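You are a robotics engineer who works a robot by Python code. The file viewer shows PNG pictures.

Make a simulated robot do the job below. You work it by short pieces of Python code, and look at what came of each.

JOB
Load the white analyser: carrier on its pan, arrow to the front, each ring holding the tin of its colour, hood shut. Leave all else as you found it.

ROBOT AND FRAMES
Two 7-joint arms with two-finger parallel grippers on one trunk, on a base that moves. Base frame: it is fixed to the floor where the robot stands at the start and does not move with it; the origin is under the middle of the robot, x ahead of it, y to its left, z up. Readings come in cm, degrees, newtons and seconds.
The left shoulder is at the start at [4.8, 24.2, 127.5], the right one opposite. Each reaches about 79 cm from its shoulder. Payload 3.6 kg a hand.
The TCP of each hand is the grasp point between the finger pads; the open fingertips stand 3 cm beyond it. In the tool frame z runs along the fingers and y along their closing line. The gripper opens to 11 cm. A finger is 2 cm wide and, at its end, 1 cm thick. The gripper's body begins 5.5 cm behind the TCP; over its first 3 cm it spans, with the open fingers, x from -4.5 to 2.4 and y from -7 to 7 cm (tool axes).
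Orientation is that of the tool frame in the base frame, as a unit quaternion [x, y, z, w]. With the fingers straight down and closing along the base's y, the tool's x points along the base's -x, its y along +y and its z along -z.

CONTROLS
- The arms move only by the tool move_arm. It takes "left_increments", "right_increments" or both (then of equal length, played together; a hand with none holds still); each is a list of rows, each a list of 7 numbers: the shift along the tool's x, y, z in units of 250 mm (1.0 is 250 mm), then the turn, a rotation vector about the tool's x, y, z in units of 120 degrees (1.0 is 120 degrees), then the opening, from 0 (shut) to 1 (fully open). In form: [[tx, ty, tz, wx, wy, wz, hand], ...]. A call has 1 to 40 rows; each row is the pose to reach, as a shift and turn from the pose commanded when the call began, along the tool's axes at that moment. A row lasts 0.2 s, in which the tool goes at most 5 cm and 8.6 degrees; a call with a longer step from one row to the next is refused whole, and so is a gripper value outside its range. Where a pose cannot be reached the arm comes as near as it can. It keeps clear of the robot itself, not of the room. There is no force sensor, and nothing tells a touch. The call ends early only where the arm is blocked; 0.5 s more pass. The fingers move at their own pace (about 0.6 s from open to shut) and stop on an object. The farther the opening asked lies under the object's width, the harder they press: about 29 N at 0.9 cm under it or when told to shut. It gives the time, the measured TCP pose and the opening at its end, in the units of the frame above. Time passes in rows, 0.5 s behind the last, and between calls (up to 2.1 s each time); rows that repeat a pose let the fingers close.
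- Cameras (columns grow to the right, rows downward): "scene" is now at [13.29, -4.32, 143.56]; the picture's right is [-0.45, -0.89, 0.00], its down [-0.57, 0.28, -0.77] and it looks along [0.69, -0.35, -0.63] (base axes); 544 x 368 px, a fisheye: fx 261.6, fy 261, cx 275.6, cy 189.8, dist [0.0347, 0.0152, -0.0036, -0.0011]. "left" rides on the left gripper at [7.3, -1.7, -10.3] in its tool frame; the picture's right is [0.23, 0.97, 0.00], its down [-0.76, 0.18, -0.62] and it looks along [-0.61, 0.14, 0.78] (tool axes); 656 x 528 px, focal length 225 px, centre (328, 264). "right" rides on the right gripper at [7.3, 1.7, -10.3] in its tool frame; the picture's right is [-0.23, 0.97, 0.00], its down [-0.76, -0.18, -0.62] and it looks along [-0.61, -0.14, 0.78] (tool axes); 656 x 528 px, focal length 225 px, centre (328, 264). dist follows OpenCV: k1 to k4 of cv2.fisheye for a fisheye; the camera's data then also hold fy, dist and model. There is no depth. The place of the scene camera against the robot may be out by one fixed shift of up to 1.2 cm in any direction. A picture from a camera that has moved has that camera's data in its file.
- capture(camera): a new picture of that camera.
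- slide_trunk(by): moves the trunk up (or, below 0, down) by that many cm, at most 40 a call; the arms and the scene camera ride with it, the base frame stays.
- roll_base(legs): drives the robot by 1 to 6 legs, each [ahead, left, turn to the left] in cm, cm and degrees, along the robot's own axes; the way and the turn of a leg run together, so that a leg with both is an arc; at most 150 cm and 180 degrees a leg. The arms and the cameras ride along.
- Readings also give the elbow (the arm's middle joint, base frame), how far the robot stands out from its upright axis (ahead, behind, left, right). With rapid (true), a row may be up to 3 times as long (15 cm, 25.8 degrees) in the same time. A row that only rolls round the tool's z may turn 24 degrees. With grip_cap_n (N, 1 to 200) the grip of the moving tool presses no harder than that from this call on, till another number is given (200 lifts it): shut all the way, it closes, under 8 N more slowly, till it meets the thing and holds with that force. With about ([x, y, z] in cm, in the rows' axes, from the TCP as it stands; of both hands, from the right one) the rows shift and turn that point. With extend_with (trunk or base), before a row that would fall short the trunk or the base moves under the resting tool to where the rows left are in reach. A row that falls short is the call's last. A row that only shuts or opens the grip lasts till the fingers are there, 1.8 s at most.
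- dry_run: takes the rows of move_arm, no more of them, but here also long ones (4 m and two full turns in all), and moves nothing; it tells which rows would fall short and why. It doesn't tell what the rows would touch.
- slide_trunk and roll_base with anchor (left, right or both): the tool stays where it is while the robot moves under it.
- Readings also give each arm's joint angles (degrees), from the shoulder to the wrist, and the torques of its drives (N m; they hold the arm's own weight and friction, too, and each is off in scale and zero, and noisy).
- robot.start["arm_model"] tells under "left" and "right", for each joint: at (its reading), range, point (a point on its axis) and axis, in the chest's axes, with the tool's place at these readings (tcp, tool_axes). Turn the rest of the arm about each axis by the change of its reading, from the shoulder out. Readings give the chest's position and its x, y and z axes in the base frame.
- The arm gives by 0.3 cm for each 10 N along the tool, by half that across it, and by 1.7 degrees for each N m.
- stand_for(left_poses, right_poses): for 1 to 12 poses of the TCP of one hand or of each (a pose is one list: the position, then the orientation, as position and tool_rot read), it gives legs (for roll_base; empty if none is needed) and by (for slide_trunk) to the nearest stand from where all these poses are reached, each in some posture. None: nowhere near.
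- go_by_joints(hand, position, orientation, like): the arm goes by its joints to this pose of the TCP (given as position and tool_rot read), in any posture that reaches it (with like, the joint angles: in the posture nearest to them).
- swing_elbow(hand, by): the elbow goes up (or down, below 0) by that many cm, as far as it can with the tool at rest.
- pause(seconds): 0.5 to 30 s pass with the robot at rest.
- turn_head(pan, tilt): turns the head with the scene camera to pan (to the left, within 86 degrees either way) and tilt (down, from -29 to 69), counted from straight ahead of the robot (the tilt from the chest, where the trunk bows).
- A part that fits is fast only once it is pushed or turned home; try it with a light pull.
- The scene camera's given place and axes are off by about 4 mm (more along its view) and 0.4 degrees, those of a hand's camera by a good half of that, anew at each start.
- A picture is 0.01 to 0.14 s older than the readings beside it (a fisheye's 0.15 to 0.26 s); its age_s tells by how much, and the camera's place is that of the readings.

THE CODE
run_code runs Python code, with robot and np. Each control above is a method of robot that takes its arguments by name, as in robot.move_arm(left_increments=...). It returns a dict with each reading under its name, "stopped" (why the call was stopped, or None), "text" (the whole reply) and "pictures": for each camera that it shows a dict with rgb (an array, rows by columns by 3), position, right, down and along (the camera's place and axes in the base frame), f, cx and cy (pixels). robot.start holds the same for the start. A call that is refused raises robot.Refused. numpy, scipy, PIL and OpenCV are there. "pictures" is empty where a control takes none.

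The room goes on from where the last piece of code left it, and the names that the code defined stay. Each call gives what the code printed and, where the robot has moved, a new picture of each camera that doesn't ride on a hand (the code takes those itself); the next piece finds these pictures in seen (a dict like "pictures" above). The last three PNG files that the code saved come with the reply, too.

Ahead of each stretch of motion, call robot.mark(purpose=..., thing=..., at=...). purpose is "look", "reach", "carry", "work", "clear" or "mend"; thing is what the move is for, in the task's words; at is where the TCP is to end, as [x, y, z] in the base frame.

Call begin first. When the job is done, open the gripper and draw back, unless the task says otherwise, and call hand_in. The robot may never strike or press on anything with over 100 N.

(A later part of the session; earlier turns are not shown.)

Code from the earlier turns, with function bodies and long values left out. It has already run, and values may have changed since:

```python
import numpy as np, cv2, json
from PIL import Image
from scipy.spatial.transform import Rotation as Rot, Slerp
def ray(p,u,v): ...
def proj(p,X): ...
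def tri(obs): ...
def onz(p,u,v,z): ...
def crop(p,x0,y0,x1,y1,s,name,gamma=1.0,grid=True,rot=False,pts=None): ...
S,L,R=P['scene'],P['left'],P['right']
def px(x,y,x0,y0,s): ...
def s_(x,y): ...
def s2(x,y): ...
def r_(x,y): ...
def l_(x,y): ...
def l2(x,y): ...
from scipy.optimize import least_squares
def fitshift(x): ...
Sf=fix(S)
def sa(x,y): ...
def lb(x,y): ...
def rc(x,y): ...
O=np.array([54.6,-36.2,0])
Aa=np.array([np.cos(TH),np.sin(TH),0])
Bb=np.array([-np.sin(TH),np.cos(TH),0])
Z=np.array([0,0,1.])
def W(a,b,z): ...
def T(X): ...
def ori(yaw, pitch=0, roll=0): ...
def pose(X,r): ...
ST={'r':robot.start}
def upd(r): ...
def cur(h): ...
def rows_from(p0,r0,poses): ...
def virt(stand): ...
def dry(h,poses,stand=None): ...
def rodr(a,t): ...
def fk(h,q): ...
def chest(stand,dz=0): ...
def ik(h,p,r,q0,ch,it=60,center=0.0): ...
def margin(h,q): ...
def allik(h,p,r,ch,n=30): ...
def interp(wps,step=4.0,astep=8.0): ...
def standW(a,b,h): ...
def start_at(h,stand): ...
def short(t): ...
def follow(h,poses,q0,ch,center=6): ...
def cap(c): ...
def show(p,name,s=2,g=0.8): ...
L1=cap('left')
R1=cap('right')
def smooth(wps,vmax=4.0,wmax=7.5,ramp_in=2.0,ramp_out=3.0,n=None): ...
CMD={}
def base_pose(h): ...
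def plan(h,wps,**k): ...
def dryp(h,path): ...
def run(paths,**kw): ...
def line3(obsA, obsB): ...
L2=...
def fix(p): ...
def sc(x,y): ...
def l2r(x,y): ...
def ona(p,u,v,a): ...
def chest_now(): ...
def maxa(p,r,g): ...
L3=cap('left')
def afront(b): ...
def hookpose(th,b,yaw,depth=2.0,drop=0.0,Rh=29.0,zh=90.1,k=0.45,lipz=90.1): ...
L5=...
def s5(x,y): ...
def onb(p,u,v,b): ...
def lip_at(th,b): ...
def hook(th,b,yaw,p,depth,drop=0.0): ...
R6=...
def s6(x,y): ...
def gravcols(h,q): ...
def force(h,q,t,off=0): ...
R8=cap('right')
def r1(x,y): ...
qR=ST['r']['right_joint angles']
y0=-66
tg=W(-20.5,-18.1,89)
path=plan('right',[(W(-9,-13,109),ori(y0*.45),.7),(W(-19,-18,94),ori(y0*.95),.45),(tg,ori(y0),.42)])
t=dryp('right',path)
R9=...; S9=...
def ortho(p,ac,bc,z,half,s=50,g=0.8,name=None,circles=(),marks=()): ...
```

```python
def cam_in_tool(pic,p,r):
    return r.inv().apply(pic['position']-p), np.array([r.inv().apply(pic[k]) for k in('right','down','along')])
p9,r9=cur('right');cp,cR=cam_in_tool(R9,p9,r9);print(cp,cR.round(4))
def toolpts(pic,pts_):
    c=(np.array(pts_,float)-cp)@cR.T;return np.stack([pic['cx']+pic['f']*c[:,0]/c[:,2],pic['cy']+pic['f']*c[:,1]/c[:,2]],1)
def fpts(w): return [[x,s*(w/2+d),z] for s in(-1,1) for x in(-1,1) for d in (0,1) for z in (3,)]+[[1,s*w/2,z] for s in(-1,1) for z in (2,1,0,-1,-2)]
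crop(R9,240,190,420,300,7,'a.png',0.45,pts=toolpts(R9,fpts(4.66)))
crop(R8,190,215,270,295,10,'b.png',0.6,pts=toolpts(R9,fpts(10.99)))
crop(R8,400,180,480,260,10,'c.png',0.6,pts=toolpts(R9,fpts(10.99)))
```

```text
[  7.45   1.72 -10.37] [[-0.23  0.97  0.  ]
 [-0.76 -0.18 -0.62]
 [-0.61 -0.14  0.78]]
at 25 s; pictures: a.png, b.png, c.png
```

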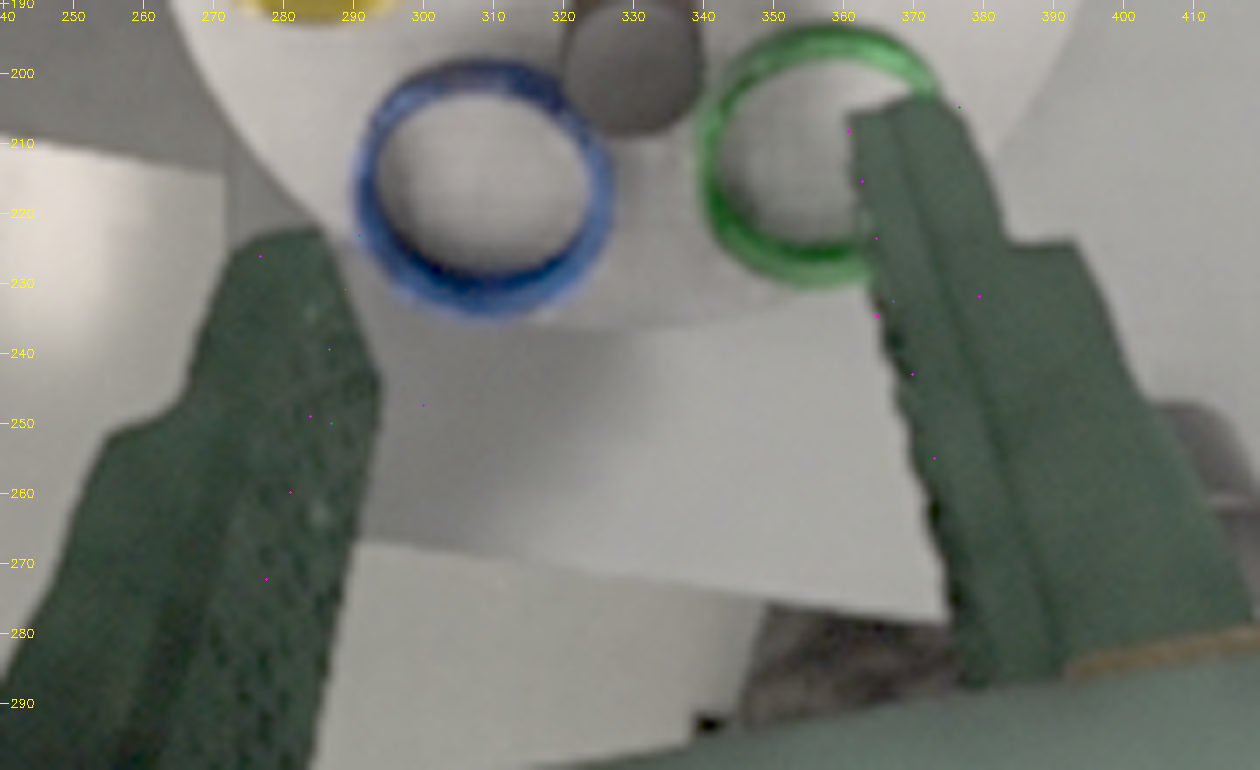

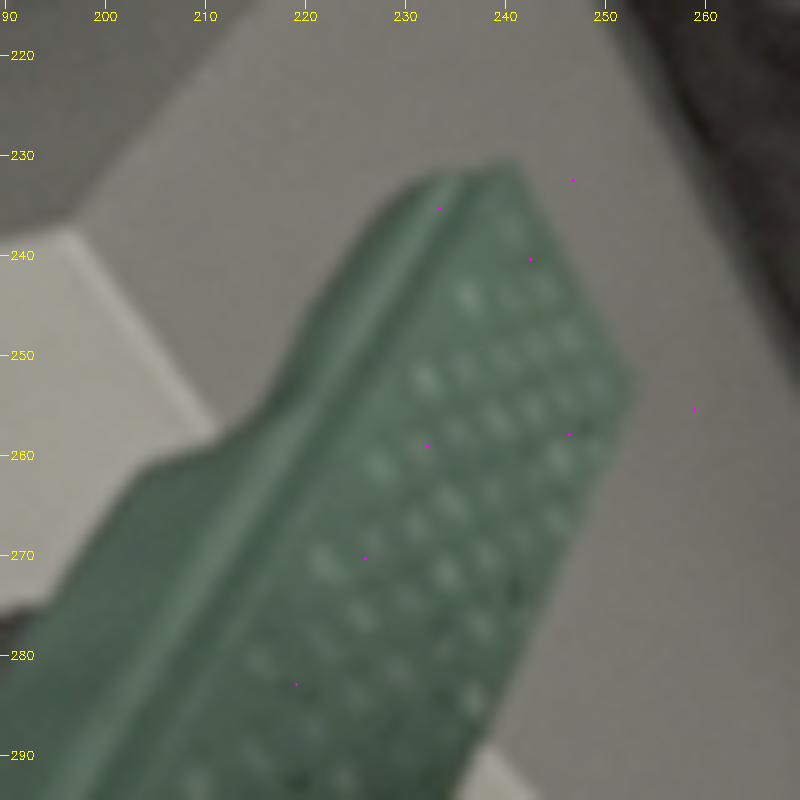

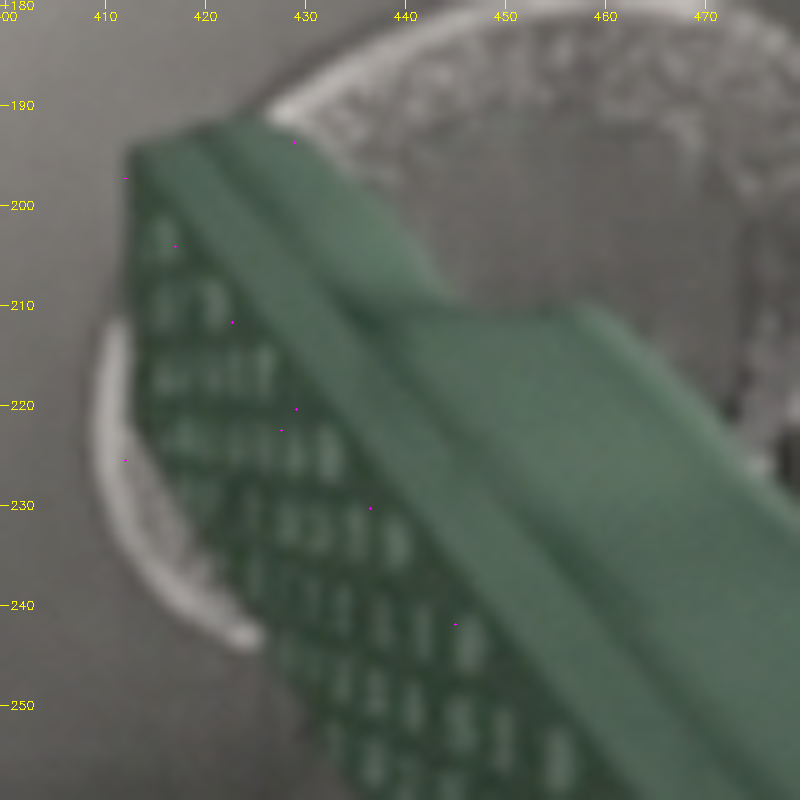

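```python
def opx(p,x,y,ac,bc,z,half,s):
    return (p,*proj(p,W(ac+half-(y+.5)/s,bc+half-(x+.5)/s,z))[0])
o9=lambda x,y:opx(R9,x,y,-20.5,-18,76.6,9,60);o1=lambda x,y:opx(R1,x,y,-20.5,-18,76.6,9,60)
h2=lambda p,x,y:(p,x/2-.25,y/2-.25)
for p in (R,R1,R8,R9): p['cam']='right'
for p in (L,L1,L2,L3): p['cam']='left'
R['old']=L['old']=True
OBS={
'arrowtip':[r_(473,316),l_(500,342),o1(178,408),o9(153,423)],
'postfoot':[r_(338,241),o1(541,539),o9(515,549)],
'knobtop':[r_(310,262),o1(657,583),o9(640,520)],
'ringR':[r_(432,228),l_(395,130),o1(294,619),o9(267,624)],
'ringY':[r_(330,125),o1(548,816),o9(523,823)],
'ringB':[r_(232,188),o1(816,632),o9(787,635)],
'ringW':[r_(397,338),l_(322,295),o1(400,315),o9(375,318)],
'trayBL':[r_(685,686),l_(875,1095),h2(L1,336,205),r1(1208,937),h2(L2,236,325)],
'trayFR':[r_(25,38),r1(70,318),h2(R9,545,430)],
'trayBR':[r_(135,621),r1(525,1130)],
'trayFL':[r_(745,157),l_(1008,340)],
'tinG':[r_(617,608),l_(712,925),h2(L1,252,113),h2(L2,93,243)],
'tinR':[r_(425,594),l_(345,745),h2(L1,114,85),h2(R9,1022,352)],
'tinB':[r_(310,538),l_(102,545),h2(R9,908,455)],
'green':[rc(583,184),(L1,*px(691,223,150,110,8)),(R1,*px(602,283,320,120,8)),h2(L2,401,401)],
'disp_g':[r_(735,782),l2(280,180),l2r(960,312),(L1,*px(240,154,150,110,8)),(R1,*px(243,407,320,120,8))],
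'plinthL':[l2(1194,548),h2(L3,1074,12),(L2,*px(850,238,280,180,8)),h2(L1,758,330),h2(R1,1065,228)],
'panelTL':[rc(863,302),l2(760,473),l2r(190,150),h2(L3,353,191)],
}
FING=[(10.99,-1,1,241,230.3),(10.99,-1,-1,253.2,252.3),(10.99,1,1,412.3,194.3),(10.99,1,-1,412.3,222),(4.66,-1,1,285.3,222),(4.66,-1,-1,294,244),(4.66,1,1,360.6,206)]
CAL={'right':np.zeros(6),'left':np.zeros(6),'odo':np.zeros(3)}
def cal(p,C=None,cam=None):
    C=C or CAL;c=C[cam or p['cam']]
    M=np.array([p['right'],p['down'],p['along']]).T
    M=Rot.from_matrix(M).as_matrix()
    pos=np.array(p['position'])+M@c[:3];M=M@Rot.from_rotvec(np.radians(c[3:])).as_matrix()
    if p.get('old'):
        Rz=Rot.from_euler('z',C['odo'][2],degrees=True).as_matrix();pos=Rz@pos+[C['odo'][0],C['odo'][1],0];M=Rz@M
    q=dict(p);q.update(position=pos,right=M[:,0],down=M[:,1],along=M[:,2]);return q
TOOLCAM=dict(position=np.array([7.35,1.72,-10.3]),right=cR[0],down=cR[1],along=cR[2],f=225.3,cx=328.,cy=264.,cam='right')
print('nominal',cam_in_tool(R,np.array(robot.start['right_position']),Rot.from_quat(robot.start['right_tool_rot']))[0],cp)
def bundle(OBS,verbose=True):
    names=list(OBS);X0=np.array([tri(OBS[k])[0] for k in names])
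    def unpack(x): return {'right':x[:6],'left':x[6:12],'odo':x[12:15]},x[15:18],x[18:].reshape(-1,3)
    def res(x):
        C,fp,X=unpack(x);out=[];cache={}
        for k,Xk in zip(names,X):
            for p,u,v in OBS[k]:
                if id(p) not in cache: cache[id(p)]=cal(p,C)
                out+=list((proj(cache[id(p)],Xk)[0]-[u,v])/0.6)
        tc=cal(TOOLCAM,C)
        for w,s,sx,u,v in FING:
            out+=list((proj(tc,[sx*(1+fp[0]),s*(w/2+fp[1]),3+fp[2]])[0]-[u,v])/0.5)
        for c in('right','left'): out+=list(C[c][:3]/0.17)+list(C[c][3:]/0.22)
        out+=list(C['odo']/[0.3,0.3,0.3])+list(fp/[0.08,0.3,0.15])
        return np.array(out)
    f=least_squares(res,np.r_[np.zeros(18),X0.ravel()],loss='soft_l1')
    C,fp,X=unpack(f.x);cov=np.linalg.inv(f.jac.T@f.jac)
    if verbose:
        print(C,fp,'rms',np.sqrt(np.mean(f.fun**2)));print('sd',np.sqrt(np.diag(cov))[:18])
        for k,Xk in zip(names,X): print(k,T(Xk))
    return C,dict(zip(names,X))
CAL,PTS=bundle(OBS)
```

```text
nominal [  7.37   1.79 -10.28] [  7.45   1.72 -10.37]
{'right': array([0.14, 0.15, 0.03, 0.09, 0.17, 0.13]), 'left': array([ 0.49,  0.12,  0.44,  0.29, -0.1 ,  0.18]), 'odo': array([0.33, 0.11, 0.  ])} [-0.08  0.17  0.02] rms 6.070238814494605
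sd [0.04 0.08 0.1  0.09 0.12 0.09 0.24 0.11 0.12 0.16 0.14 0.14 0.12 0.11 0.14 0.02 0.03 0.12]
arrowtip [-18.19 -11.65  76.08]
postfoot [-20.4  -17.75  76.38]
knobtop [-20.39 -17.75  81.49]
ringR [-21.68 -13.5   76.85]
ringY [-24.92 -17.65  77.03]
ringB [-21.86 -22.11  76.83]
ringW [-16.61 -15.29  76.77]
trayBL [ 0.47  0.36 75.29]
trayFR [-25.98 -31.08  74.03]
trayBR [  1.15 -30.79  75.05]
trayFL [-26.28  -0.03  75.04]
tinG [-5.15 -3.66 78.41]
tinR [ -4.61 -13.75  78.48]
tinB [ -6.92 -19.47  78.56]
green [ 2.81 14.44 79.87]
disp_g [ 3.57  4.04 80.28]
plinthL [ 2.32 44.12 76.39]
panelTL [ 3.2  24.21 84.2 ]
at 25 s; pictures: none, as the robot has not moved
```

```python
OBS['trayFR']=OBS['trayFR'][:2]
TOOLCAM['position']=np.array([7.34,1.73,-10.31])
CAL,PTS=bundle(OBS)
for k in OBS: print(k,[ (proj(cal(p),PTS[k])[0]-[u,v]).round(1).tolist() for p,u,v in OBS[k]])
```

```text
{'right': array([0.13, 0.16, 0.05, 0.15, 0.16, 0.12]), 'left': array([ 0.44,  0.12,  0.42,  0.33, -0.1 ,  0.22]), 'odo': array([0.33, 0.05, 0.08])} [-0.08  0.17  0.02] rms 0.7198040873336521
sd [0.04 0.08 0.1  0.1  0.12 0.09 0.24 0.11 0.12 0.16 0.14 0.15 0.12 0.11 0.13 0.02 0.03 0.12]
arrowtip [-18.22 -11.64  76.16]
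postfoot [-20.42 -17.7   76.54]
knobtop [-20.41 -17.69  81.62]
ringR [-21.7  -13.48  76.94]
ringY [-24.92 -17.61  77.18]
ringB [-21.88 -22.05  76.95]
ringW [-16.65 -15.26  76.86]
trayBL [ 0.41  0.36 75.32]
trayFR [-25.8  -30.57  75.5 ]
trayBR [  1.05 -30.66  75.27]
trayFL [-26.3   -0.07  75.07]
tinG [-5.21 -3.66 78.45]
tinR [ -4.67 -13.74  78.52]
tinB [ -6.96 -19.45  78.59]
green [ 2.75 14.42 79.89]
disp_g [ 3.5   4.03 80.3 ]
plinthL [ 2.29 44.09 76.39]
panelTL [ 3.17 24.18 84.18]
arrowtip [[0.6, -0.5], [-0.1, -1.1], [0.7, 0.1], [0.3, 0.1]]
postfoot [[0.3, -0.1], [0.1, -0.1], [0.0, 0.2]]
knobtop [[-0.8, 0.1], [0.1, -0.1], [0.0, -0.1]]
ringR [[-0.0, -0.3], [-0.1, 0.7], [0.1, -0.1], [-0.1, 0.1]]
ringY [[0.1, -0.1], [0.0, -0.2], [0.1, 0.1]]
ringB [[0.2, -0.1], [0.4, -0.0], [-0.1, 0.3]]
ringW [[-0.3, 0.4], [-0.0, -0.1], [0.1, 0.0], [-0.1, -0.1]]
trayBL [[-0.7, -0.1], [-0.5, 0.3], [0.4, -0.1], [0.1, -0.6], [0.1, 0.1]]
trayFR [[-0.3, 0.1], [0.2, -0.1]]
trayBR [[0.2, -0.1], [-0.2, 0.1]]
trayFL [[-0.0, -0.2], [-0.1, 0.1]]
tinG [[0.0, 0.8], [0.0, 0.1], [-1.2, -0.1], [0.5, -0.3]]
tinR [[0.0, 0.1], [0.4, 0.1], [-0.2, -0.0], [0.0, 0.1]]
tinB [[0.0, -0.1], [0.3, -0.3], [0.2, 0.2]]
green [[-0.3, 0.4], [-0.3, -0.1], [0.2, -0.0], [0.2, -0.2]]
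disp_g [[-0.0, 0.4], [0.3, 0.1], [0.3, -0.0], [-1.6, -0.1], [-0.1, -0.0]]
plinthL [[0.8, 0.1], [0.1, 0.1], [-0.4, 0.4], [-0.4, -0.0], [-1.4, -0.8]]
panelTL [[-0.0, -0.1], [-0.4, -0.0], [0.2, -0.0], [-0.0, 0.0]]
at 25 s; pictures: none, as the robot has not moved
```

```python
crop(S9,290,255,450,368,7,'a.png',0.7);crop(S9,110,180,320,368,5,'b.png',0.6);crop(R8,320,105,590,275,4,'c.png',0.7)
```

```text
at 25 s; pictures: a.png, b.png, c.png
```

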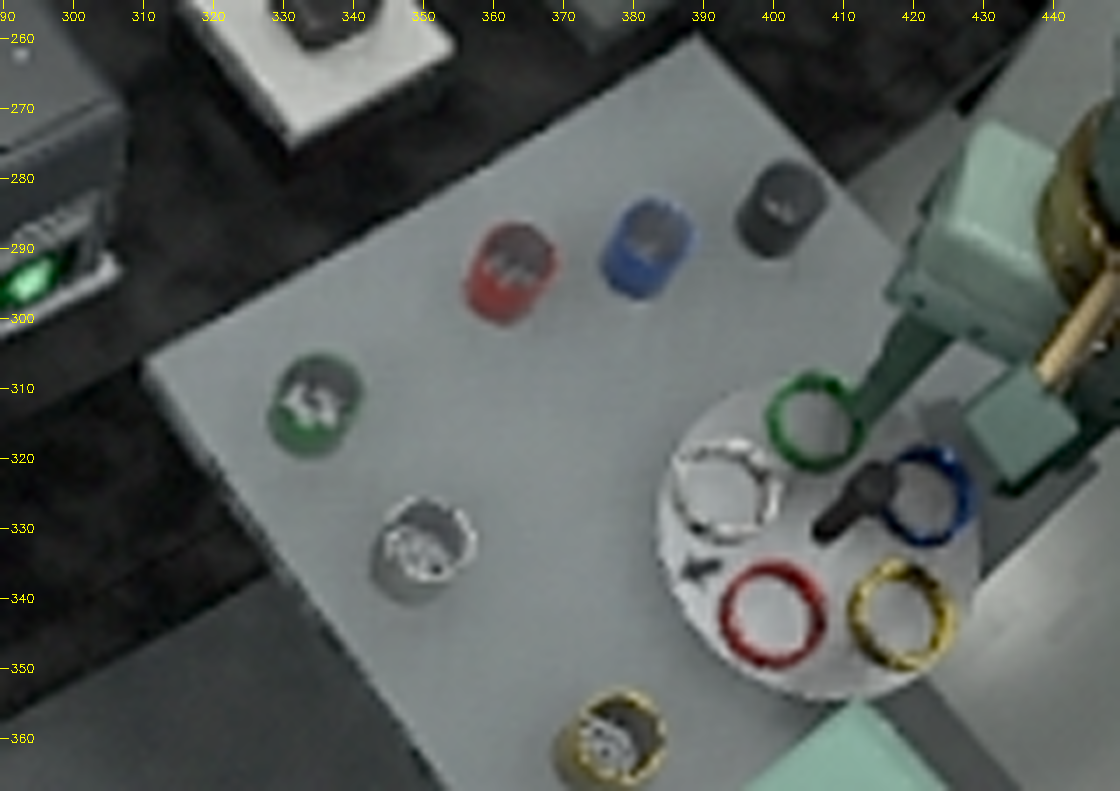

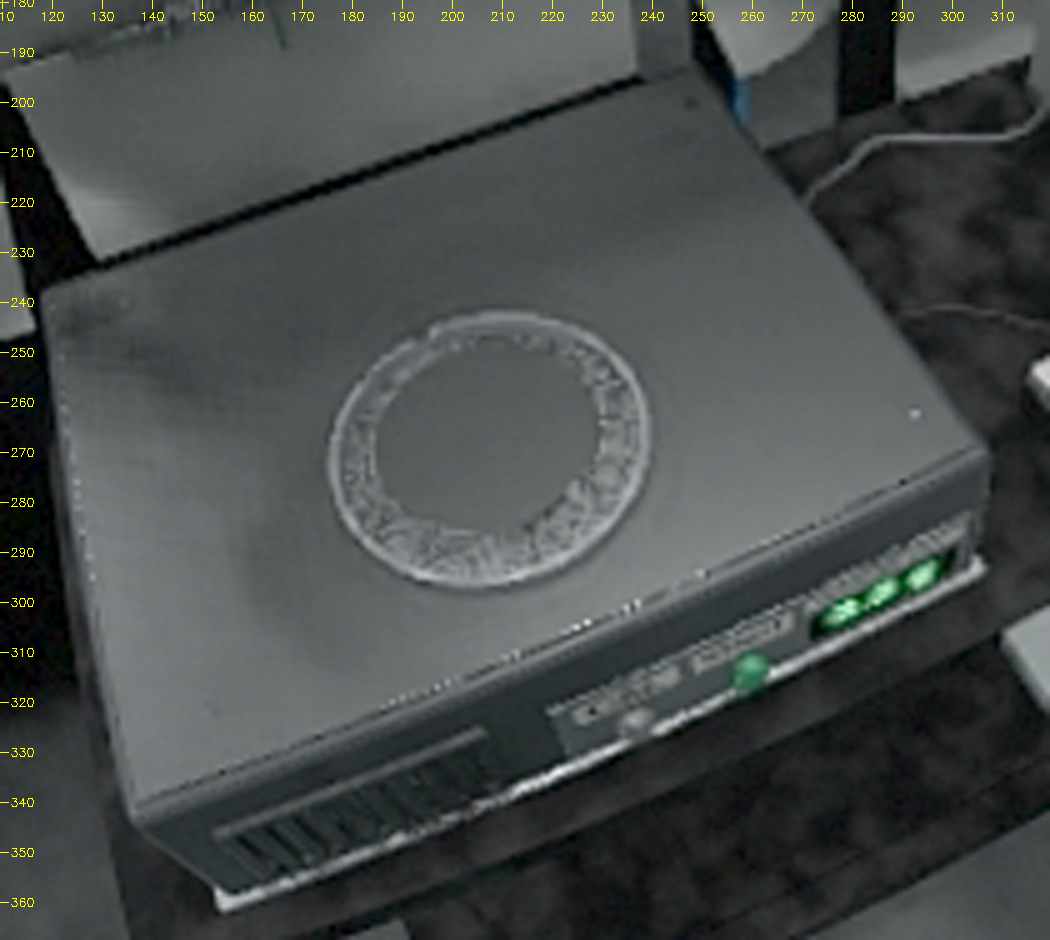

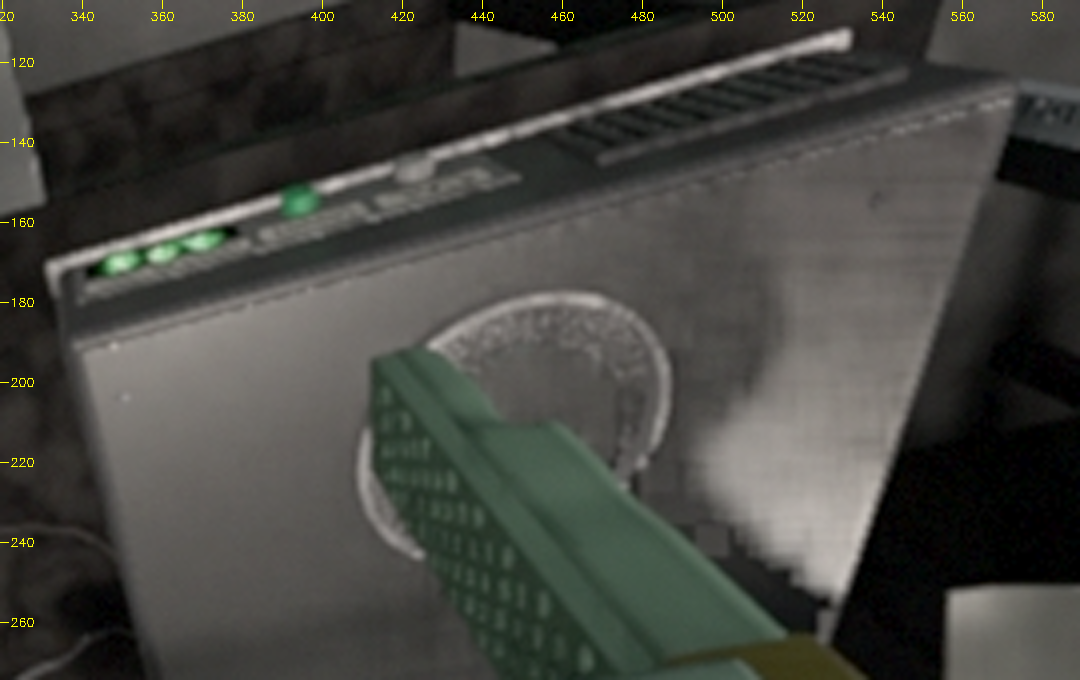

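```python
S9['cam']='scene'
sA=lambda x,y:px(x,y,290,255,7);sB=lambda x,y:px(x,y,110,180,5);rC=lambda x,y:px(x,y,320,105,4)
known={'ringR':sA(773,615),'ringY':sA(902,615),'ringW':sA(725,490),'knobtop':sA(878,484),'trayBL':sA(145,365),'trayBR':sA(697,35),'tinG':sA(322,390),'tinR':sA(521,255),'tinB':sA(657,230),'green':sB(750,672),'disp_g':sB(921,577),'plinthL':sB(222,913),'panelTL':sB(548,710),'arrowtip':sA(675,582)}
R8c=cal(R8)
both=[(sB(915,413),rC(125,397)),(sB(217,710),rC(877,198))]
rimS=[sB(*q_) for q_ in [(329,465),(345,527),(400,573),(470,588),(550,571),(615,523),(651,435),(630,368),(570,323),(500,312),(400,348),(350,396)]]
rimR=[rC(*q_) for q_ in [(470,317),(520,298),(565,292),(620,304),(660,343),(671,390),(657,440),(357,480),(368,522),(395,546),(362,440)]]
def res(x):
    sc_=cal(S9,{'scene':x[:6]});out=[]
    for k,uv in known.items(): out+=list((proj(sc_,PTS[k])[0]-uv)/0.6)
    for s_uv,r_uv in both:
        X,_=tri([(sc_,*s_uv),(R8c,*r_uv)]);out+=list((proj(sc_,X)[0]-s_uv)/0.5)+list((proj(R8c,X)[0]-r_uv)/0.5)
    a,b,z,rr=x[6:10]
    for cam_,pp in [(sc_,rimS),(R8c,rimR)]:
        for uv in pp:
            q_=T(onz(cam_,*uv,z));out.append((np.hypot(q_[0]-a,q_[1]-b)-rr)/0.12)
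    return np.r_[out,x[:3]/0.9,x[3:6]/0.35]
f=least_squares(res,[0,0,0,0,0,0,14,21.5,90,7.8],loss='soft_l1');print(f.x,np.sqrt(np.mean(f.fun**2)),np.sqrt(np.diag(np.linalg.inv(f.jac.T@f.jac))))
CAL['scene']=f.x[:6];S9c=cal(S9);PAN=f.x[6:]
for s_uv,r_uv in both: X,e=tri([(S9c,*s_uv),(R8c,*r_uv)]);print('screw',T(X),e)
ortho(S9c,14,22,PAN[2],10,s=40,name='a.png',circles=[(PAN[0],PAN[1],PAN[3]),(PAN[0],PAN[1],5.8)]);ortho(cal(R6,cam='right'),14,22,PAN[2],10,s=40,name='b.png',circles=[(PAN[0],PAN[1],PAN[3]),(PAN[0],PAN[1],5.8)])
crop(L5,200,0,400,60,6,'c.png',0.6)
```

```text
[ 0.67  0.81  0.65 -0.21 -0.06 -0.02 14.23 22.11 90.67  7.85] 0.5822681982325991 [0.33 0.31 0.24 0.3  0.23 0.16 0.18 0.11 0.26 0.06]
screw [ 7.16  2.9  89.96] [0.06, 0.06]
screw [ 5.92 37.82 89.8 ] [0.0, 0.0]
at 25 s; pictures: a.png, b.png, c.png
```

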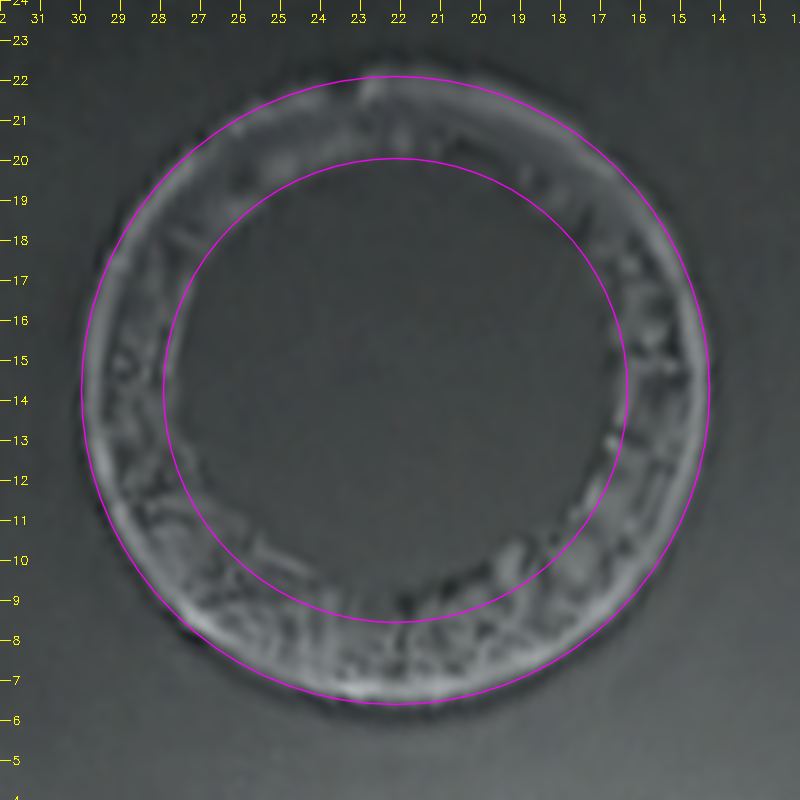

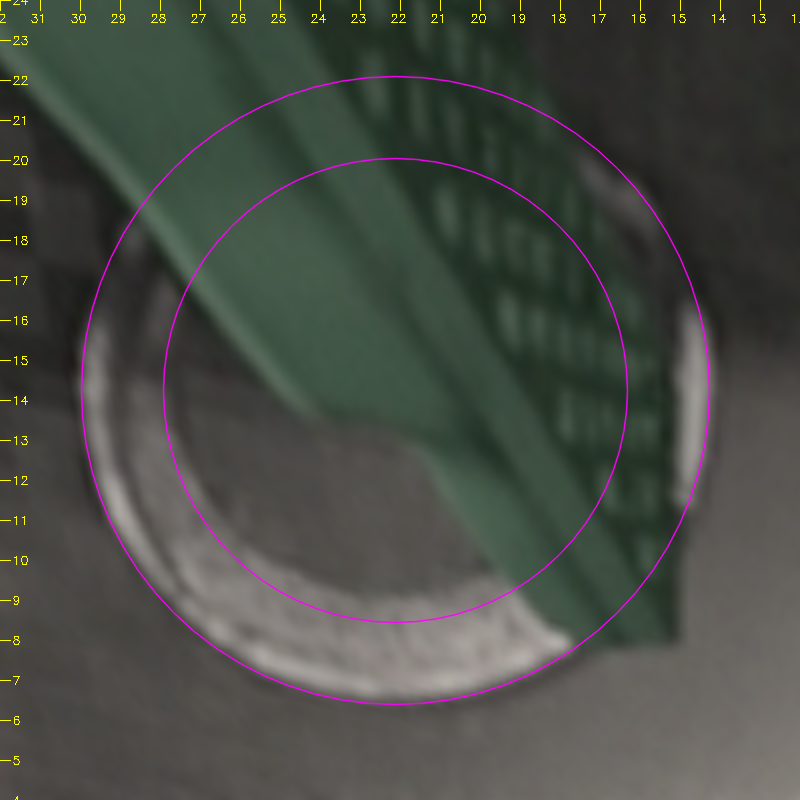

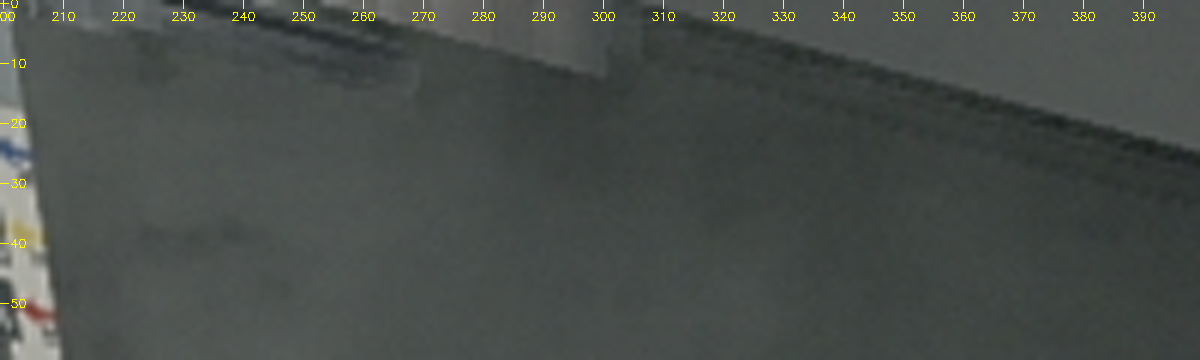

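```python
L5c=cal(L5,cam='left');print(T(L5c['position']))
def circ(a,b,z,r,n=60): t=np.linspace(0,2*np.pi,n);return np.array([W(a+r*np.cos(x),b+r*np.sin(x),z) for x in t])
crop(L5,60,0,340,50,5,'a.png',0.5,pts=np.vstack([proj(L5c,circ(PAN[0],PAN[1],90.67,7.85,120))]))
crop(L5,170,0,330,40,9,'b.png',0.6)
for uv in [(300,12),(300,0),(268,15),(268,8),(250,14),(215,3),(306,5),(400,26),(310,0)]:
    o,d=ray(L5c,*uv);ot=T(o);dt=np.array([d@Aa,d@Bb,d[2]])
    s=((PAN[:2]-ot[:2])@dt[:2])/(dt[:2]@dt[:2]);q_=ot+s*dt
    print(uv,q_,'r',np.hypot(*(q_[:2]-PAN[:2])).round(2))
print([T(onz(L5c,u/2,v/2,89.9)) for u,v in [(935,85)]], ona(L5c,935/2,85/2,35), ona(L5c,1203/2,42/2,3))
```

```text
[-6.5  38.88 90.49]
(300, 12) [17.16 29.58 90.43] r 8.03
(300, 0) [17.16 29.53 89.84] r 7.98
(268, 15) [16.77 27.17 91.01] r 5.67
(268, 8) [16.77 27.18 90.65] r 5.67
(250, 14) [16.37 25.89 91.2 ] r 4.35
(215, 3) [15.33 23.7  91.09] r 1.93
(306, 5) [17.18 30.   90.  ] r 8.43
(400, 26) [15.37 37.23 89.89] r 15.16
(310, 0) [17.19 30.28 89.72] r 8.69
[array([13.63, 41.45, 89.9 ])] [35.   44.19 89.28] [ 3.   42.81 89.33]
at 25 s; pictures: a.png, b.png
```

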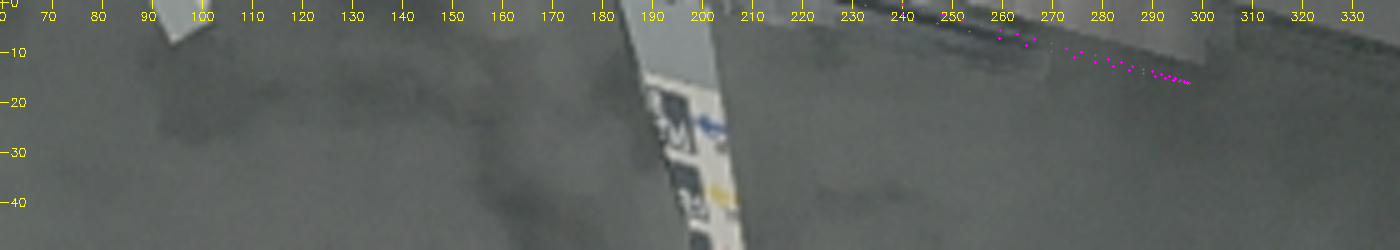

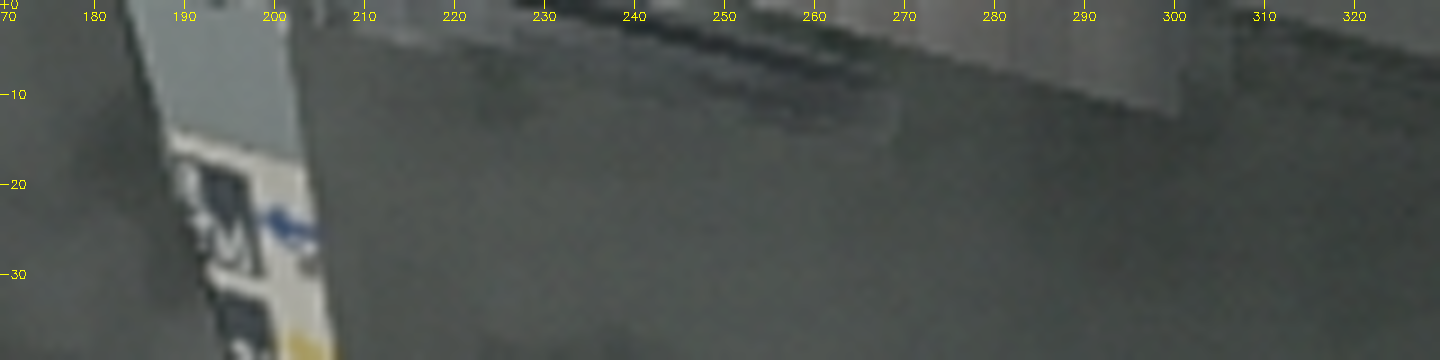

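```python
R9c=cal(R9)
def t9(x,y,z): o=o9(x,y);return T(onz(R9c,o[1],o[2],z))
cen=t9(515,549,76.25);print('foot',cen,'knob',t9(640,520,81.6))
rings0={k:t9(*v,76.85) for k,v in dict(red=(267,624),yellow=(523,823),blue=(787,635),white=(375,318)).items()}
# fit 5-fold pattern
order={'white':-36,'red':36,'yellow':108,'blue':180,'green':252}
def resp(x): return np.concatenate([x[:2]+x[2]*np.array([np.cos(np.radians(x[3]+order[k])),np.sin(np.radians(x[3]+order[k]))])-v[:2] for k,v in rings0.items()])
f=least_squares(resp,[-20.4,-17.7,4.4,70]);print(f.x,f.fun);CAR0=f.x
tip=t9(153,423,76.2);print(np.degrees(np.arctan2(tip[1]-CAR0[1],tip[0]-CAR0[0])))
CMD.pop('right',None)
KZ=81.5
tg=W(-20.42,-17.69,KZ)
path=plan('right',[(tg,ori(y0),.33)],vmax=2.5)
robot.mark(purpose='reach',thing='carrier',at=[float(v) for v in tg])
run({'right':path+[(tg,ori(y0),0.0)]})
R10=cap('right');crop(R10,200,60,460,320,4,'a.png',0.6)
```

```text
foot [-20.41 -17.77  76.25] knob [-20.41 -17.71  81.6 ]
[-20.39 -17.82   4.54  70.54] [ 0.01  0.01  0.05  0.   -0.03 -0.04 -0.02  0.02]
70.99168995419271
right at [-20.28 -17.74  81.61] err [ 0.14 -0.05  0.11] ang [-0.32 -0.17  0.06] w 1.7 q [86.8, 92.7, -147.7, 116.7, 57.1, -41.0, 123.0] tq [1.12, 2.16, 3.13, 2.2, -0.18, -0.14, 0.11]
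stopped: None t 27.0 chest [34.32, 2.25, 127.89]
["right joints allow a turn about the tool's z of: [50.0, -290.0]"]
at 27 s; pictures: scene, a.png
```

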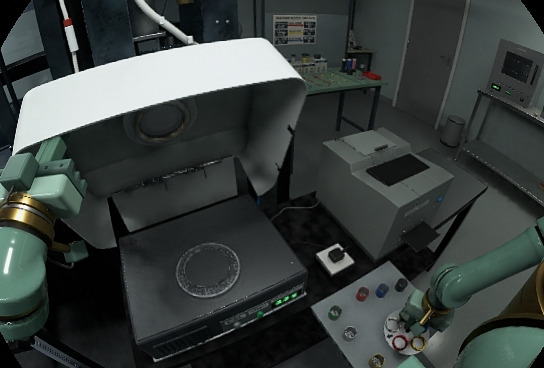

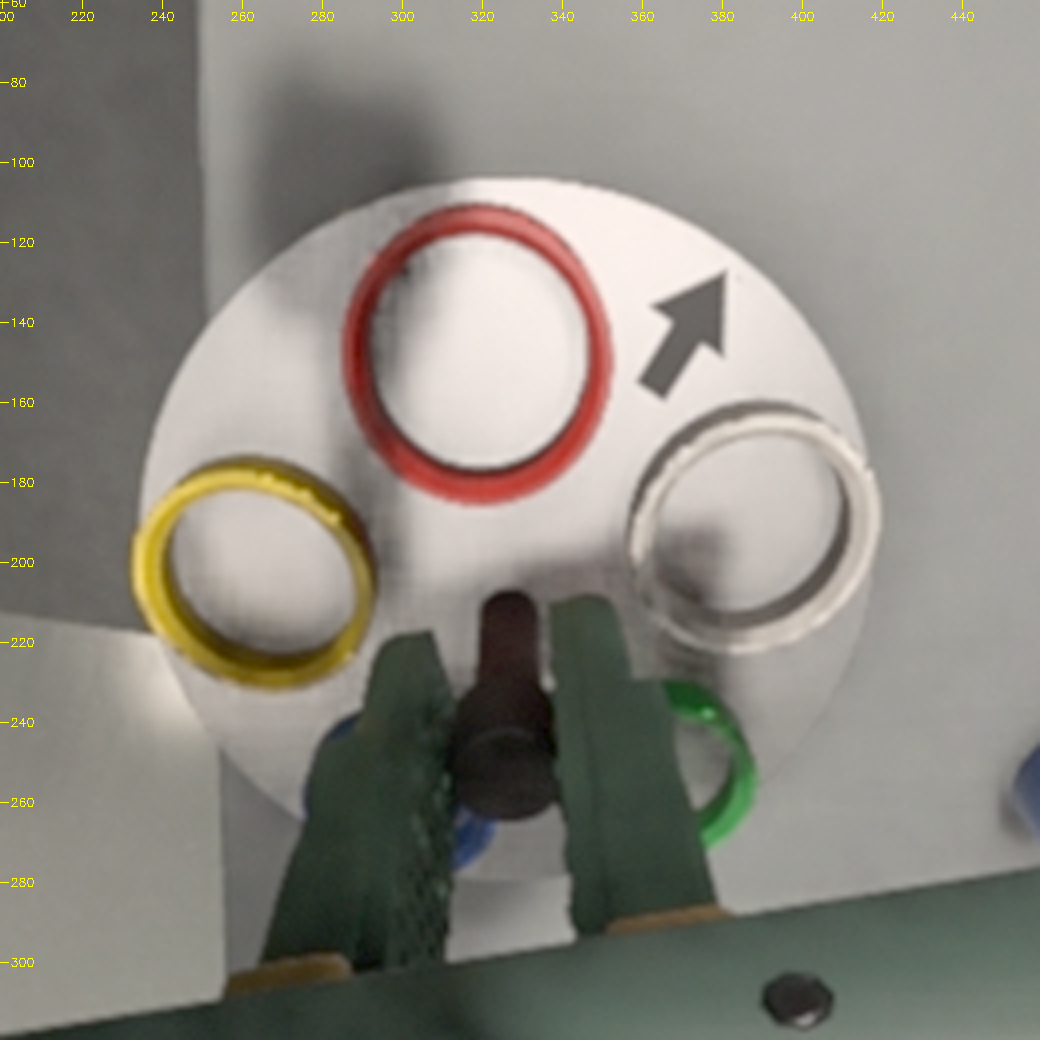

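```python
R10c=cal(R10,cam='right')
def t10(x,y,z): return T(onz(R10c,*px(x,y,200,60,4),z))
ortho(R10c,-20.4,-17.8,76.85,8,s=60,name='a.png',circles=[(CAR0[0]+CAR0[2]*np.cos(np.radians(CAR0[3]+v)),CAR0[1]+CAR0[2]*np.sin(np.radians(CAR0[3]+v)),rr) for v in order.values() for rr in (1.7,2.03)]+[(CAR0[0],CAR0[1],6.65)])
print('arrow tip',t10(728,268,76.2),'knob',t10(505,775,81.6))
pG,rG=cur('right');print(T(ST['r']['right_elbow']))
yg=y0;rot_needed=181.8-70.7;y1=yg+rot_needed;print(y1)
qR=ST['r']['right_joint angles']
def seg_clear(A,B,th=64.0):
    # distance of segment to hood lip line and right side edge
    ts=np.linspace(0,1,20)[:,None];Pp=np.array([T(x) for x in A+(B-A)*ts])
    lip=T(lip_at(th,20));d=[]
    for q_ in Pp:
        db=max(0,-2-q_[1]);d.append(np.sqrt((q_[0]-lip[0])**2+(q_[2]-lip[2])**2+db**2))
    return min(d)
hov=W(PAN[0],PAN[1],99.5)
wps=[(W(-20,-17.5,86.5),ori(yg),0),(W(-13,-13,94),ori(yg+20),0),(W(-3,1,99.5),ori(yg+62),0),(W(8,15,100),ori(yg+98),0),(hov,ori(y1),0)]
path=plan('right',wps,vmax=3.5,wmax=7,ramp_out=4)
print(len(path),dryp('right',path))
for cen_ in (0,2):
    f=follow('right',path,qR,chest_now(),center=cen_)
    for (p,r,g),x in list(zip(path,f))[::3]+[(path[-1],f[-1])]: print(cen_,T(p).round(0),x[0].round(0),T(x[2][3]).round(0),round(seg_clear(x[2][3],x[2][5]),1))
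```

```text
arrow tip [-18.19 -11.72  76.2 ] knob [-20.45 -17.92  81.6 ]
[-32.02 -27.51 125.21]
45.10000000000001
22 every row is in reach
0 [-20. -18.  82.] [  87.   95. -146.  118.   58.  -44.  122.] [-33. -27. 125.] 43.8
0 [-17. -16.  91.] [  88.  106. -128.  131.   77.  -67.  108.] [-38. -27. 127.] 36.3
0 [-11. -11.  96.] [  92.   94. -119.  135.   90.  -81.  106.] [-32. -27. 126.] 26.9
0 [-6. -4. 99.] [  96.   78. -115.  135.   98.  -87.  103.] [-22. -26. 127.] 20.0
0 [ -1.   4. 100.] [  96.   58. -111.  128.  104.  -88.   93.] [-13. -21. 127.] 15.4
0 [  5.  12. 100.] [  95.   39. -107.  112.  110.  -89.   75.] [ -6. -14. 127.] 11.4
0 [ 12.  19. 100.] [  92.   22. -102.   90.  114.  -92.   55.] [ -2.  -6. 125.] 9.2
0 [ 14.  22. 100.] [  90.   15. -100.   79.  116.  -93.   47.] [ -1.  -2. 125.] 9.1
0 [ 14.  22. 100.] [  90.   15. -100.   79.  116.  -93.   47.] [ -1.  -2. 125.] 9.1
2 [-20. -18.  82.] [  81.   95. -140.  118.   58.  -43.  123.] [-33. -27. 126.] 43.7
2 [-17. -16.  91.] [  74.  104. -116.  131.   76.  -62.  109.] [-37. -27. 128.] 36.3
2 [-11. -11.  96.] [  74.   94. -101.  135.   90.  -79.  106.] [-31. -27. 127.] 26.9
2 [-6. -4. 99.] [ 76.  79. -93. 135. 100. -93. 103.] [-23. -26. 125.] 20.0
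2 [ -1.   4. 100.] [  79.   60.  -91.  128.  106. -101.   96.] [-14. -22. 123.] 15.4
2 [  5.  12. 100.] [  81.   41.  -89.  112.  110. -104.   80.] [ -7. -14. 122.] 12.1
2 [ 12.  19. 100.] [  81.   23.  -87.   90.  111. -106.   60.] [ -3.  -6. 121.] 11.3
2 [ 14.  22. 100.] [  80.   16.  -85.   79.  110. -107.   51.] [ -2.  -2. 120.] 11.4
2 [ 14.  22. 100.] [  80.   16.  -85.   79.  110. -107.   51.] [ -2.  -2. 120.] 11.4
at 27 s; pictures: scene, a.png
```

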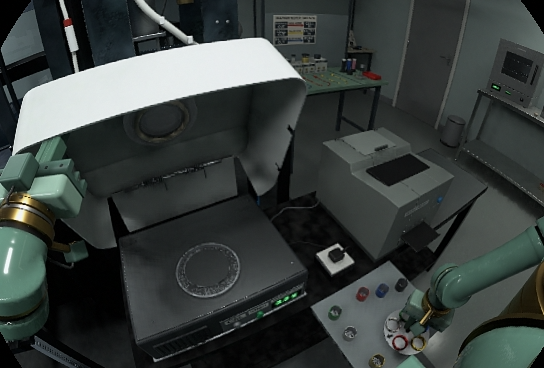

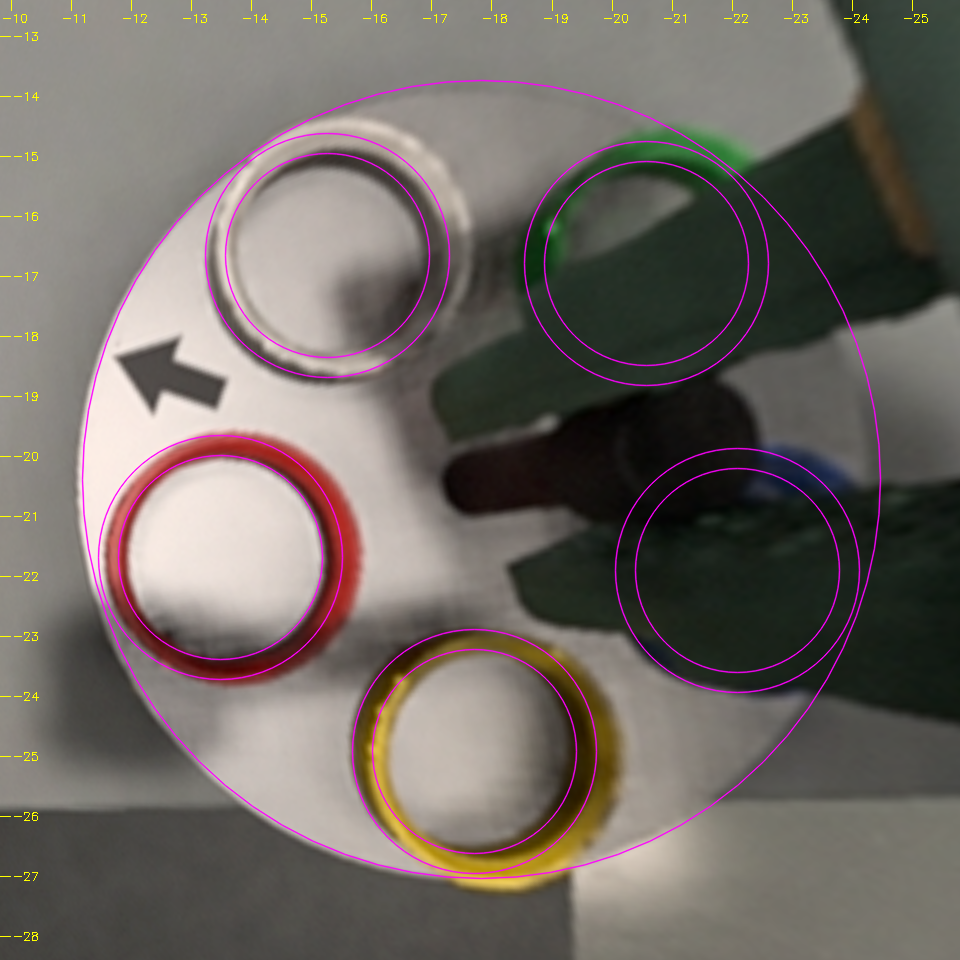

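```python
mid=W(1,6.5,99.8)
wps=[(W(-20,-17.5,86.5),ori(yg),0),(W(-13,-13,94),ori(yg+20),0),(W(-4,-1,99),ori(yg+58),0),(mid,ori(yg+78),0)]
path=plan('right',wps,vmax=3.5,wmax=7,ramp_out=3)
robot.mark(purpose='carry',thing='carrier',at=[float(v) for v in W(PAN[0],PAN[1],97.4)])
r=run({'right':path});print(T(r['right_elbow']),T(r['left_position']))
R11=cap('right');S11=cap('scene');show(R11,'a.png');show(S11,'b.png',g=0.7)
```

```text
right at [ 1.04  6.5  99.9 ] err [0.04 0.   0.1 ] ang [-0.13 -0.22 -0.24] w 1.7 q [87.6, 52.5, -99.6, 122.6, 107.0, -95.4, 87.6] tq [11.26, 1.95, 6.9, 1.65, -0.15, -0.12, 0.08]
stopped: None t 30.6 chest [34.33, 2.26, 127.87]
["right joints allow a turn about the tool's z of: [90.0, -270.0]"]
[-10.91 -19.26 124.57] [ 11.38  37.53 130.57]
at 31 s; pictures: scene, a.png, b.png
```

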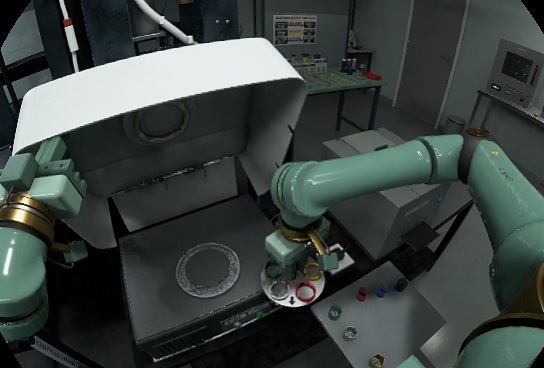

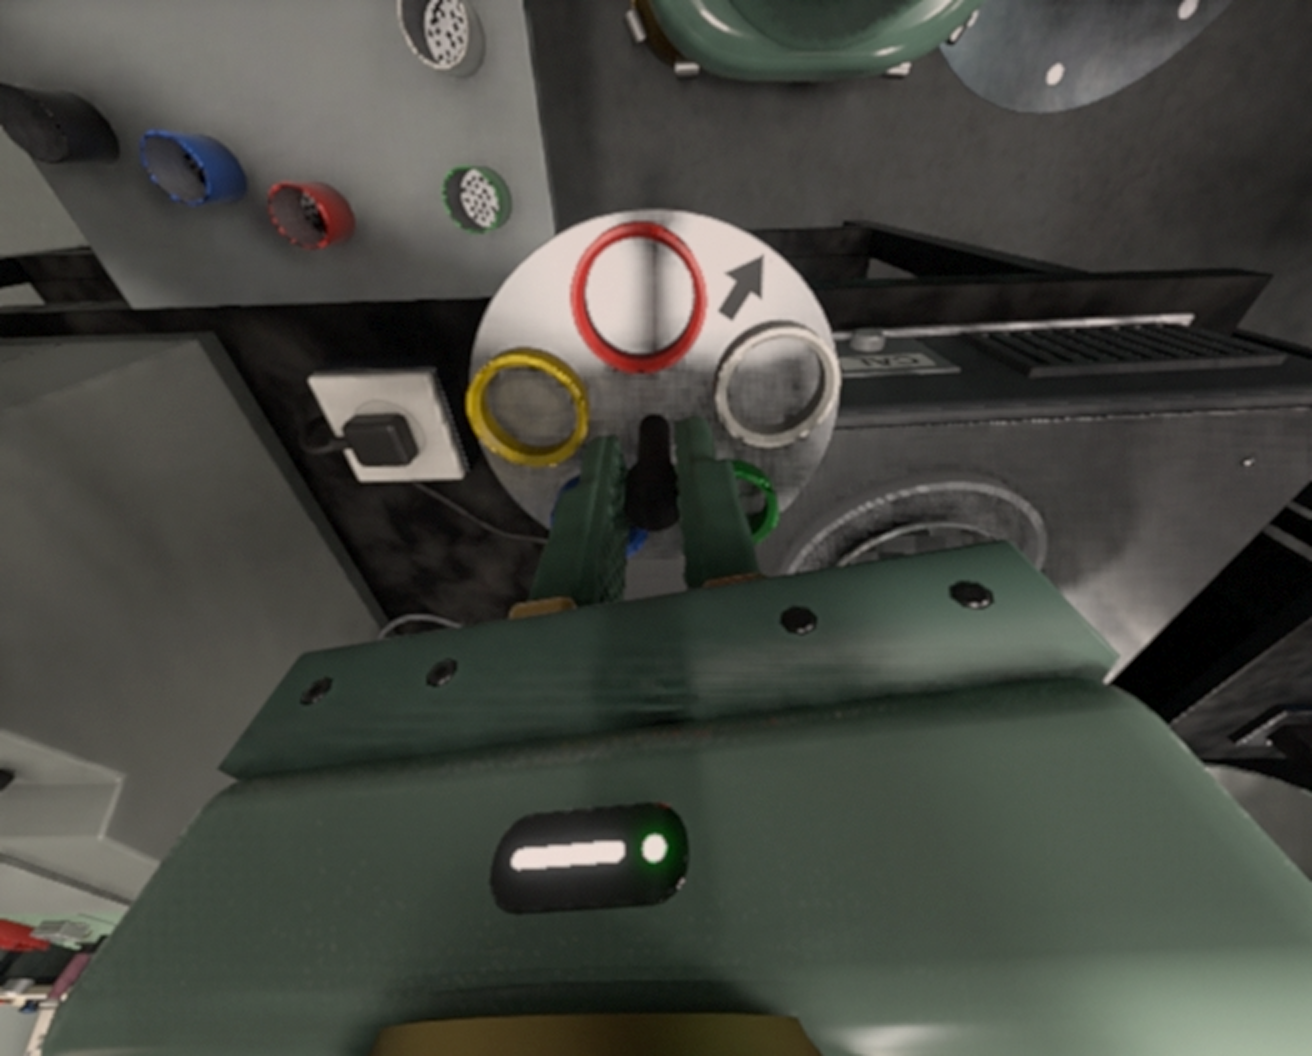

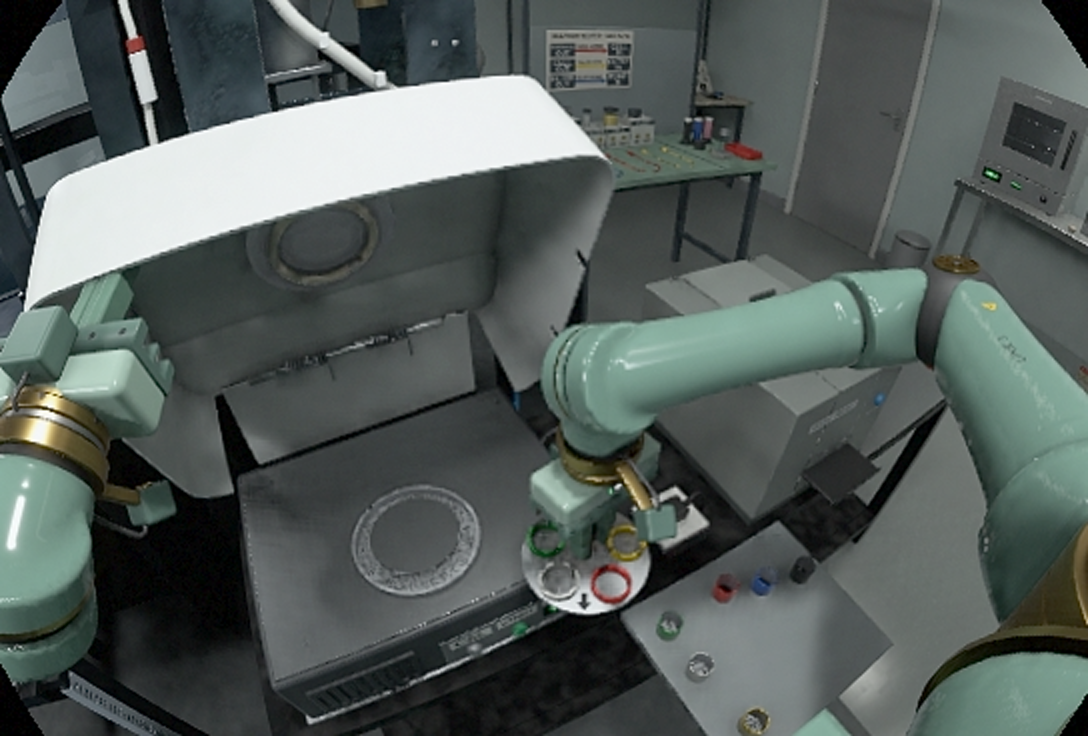

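```python
R11['cam']='right'
crop(R11,380,150,640,310,5,'a.png',0.7)
crop(R11,50,0,300,170,5,'b.png',0.7)
R11c=cal(R11)
ortho(R11c,12,22,91.15,10,s=45,name='c.png',circles=[(PAN[0],PAN[1],5.65)])
```

```text
at 31 s; pictures: a.png, b.png, c.png
```

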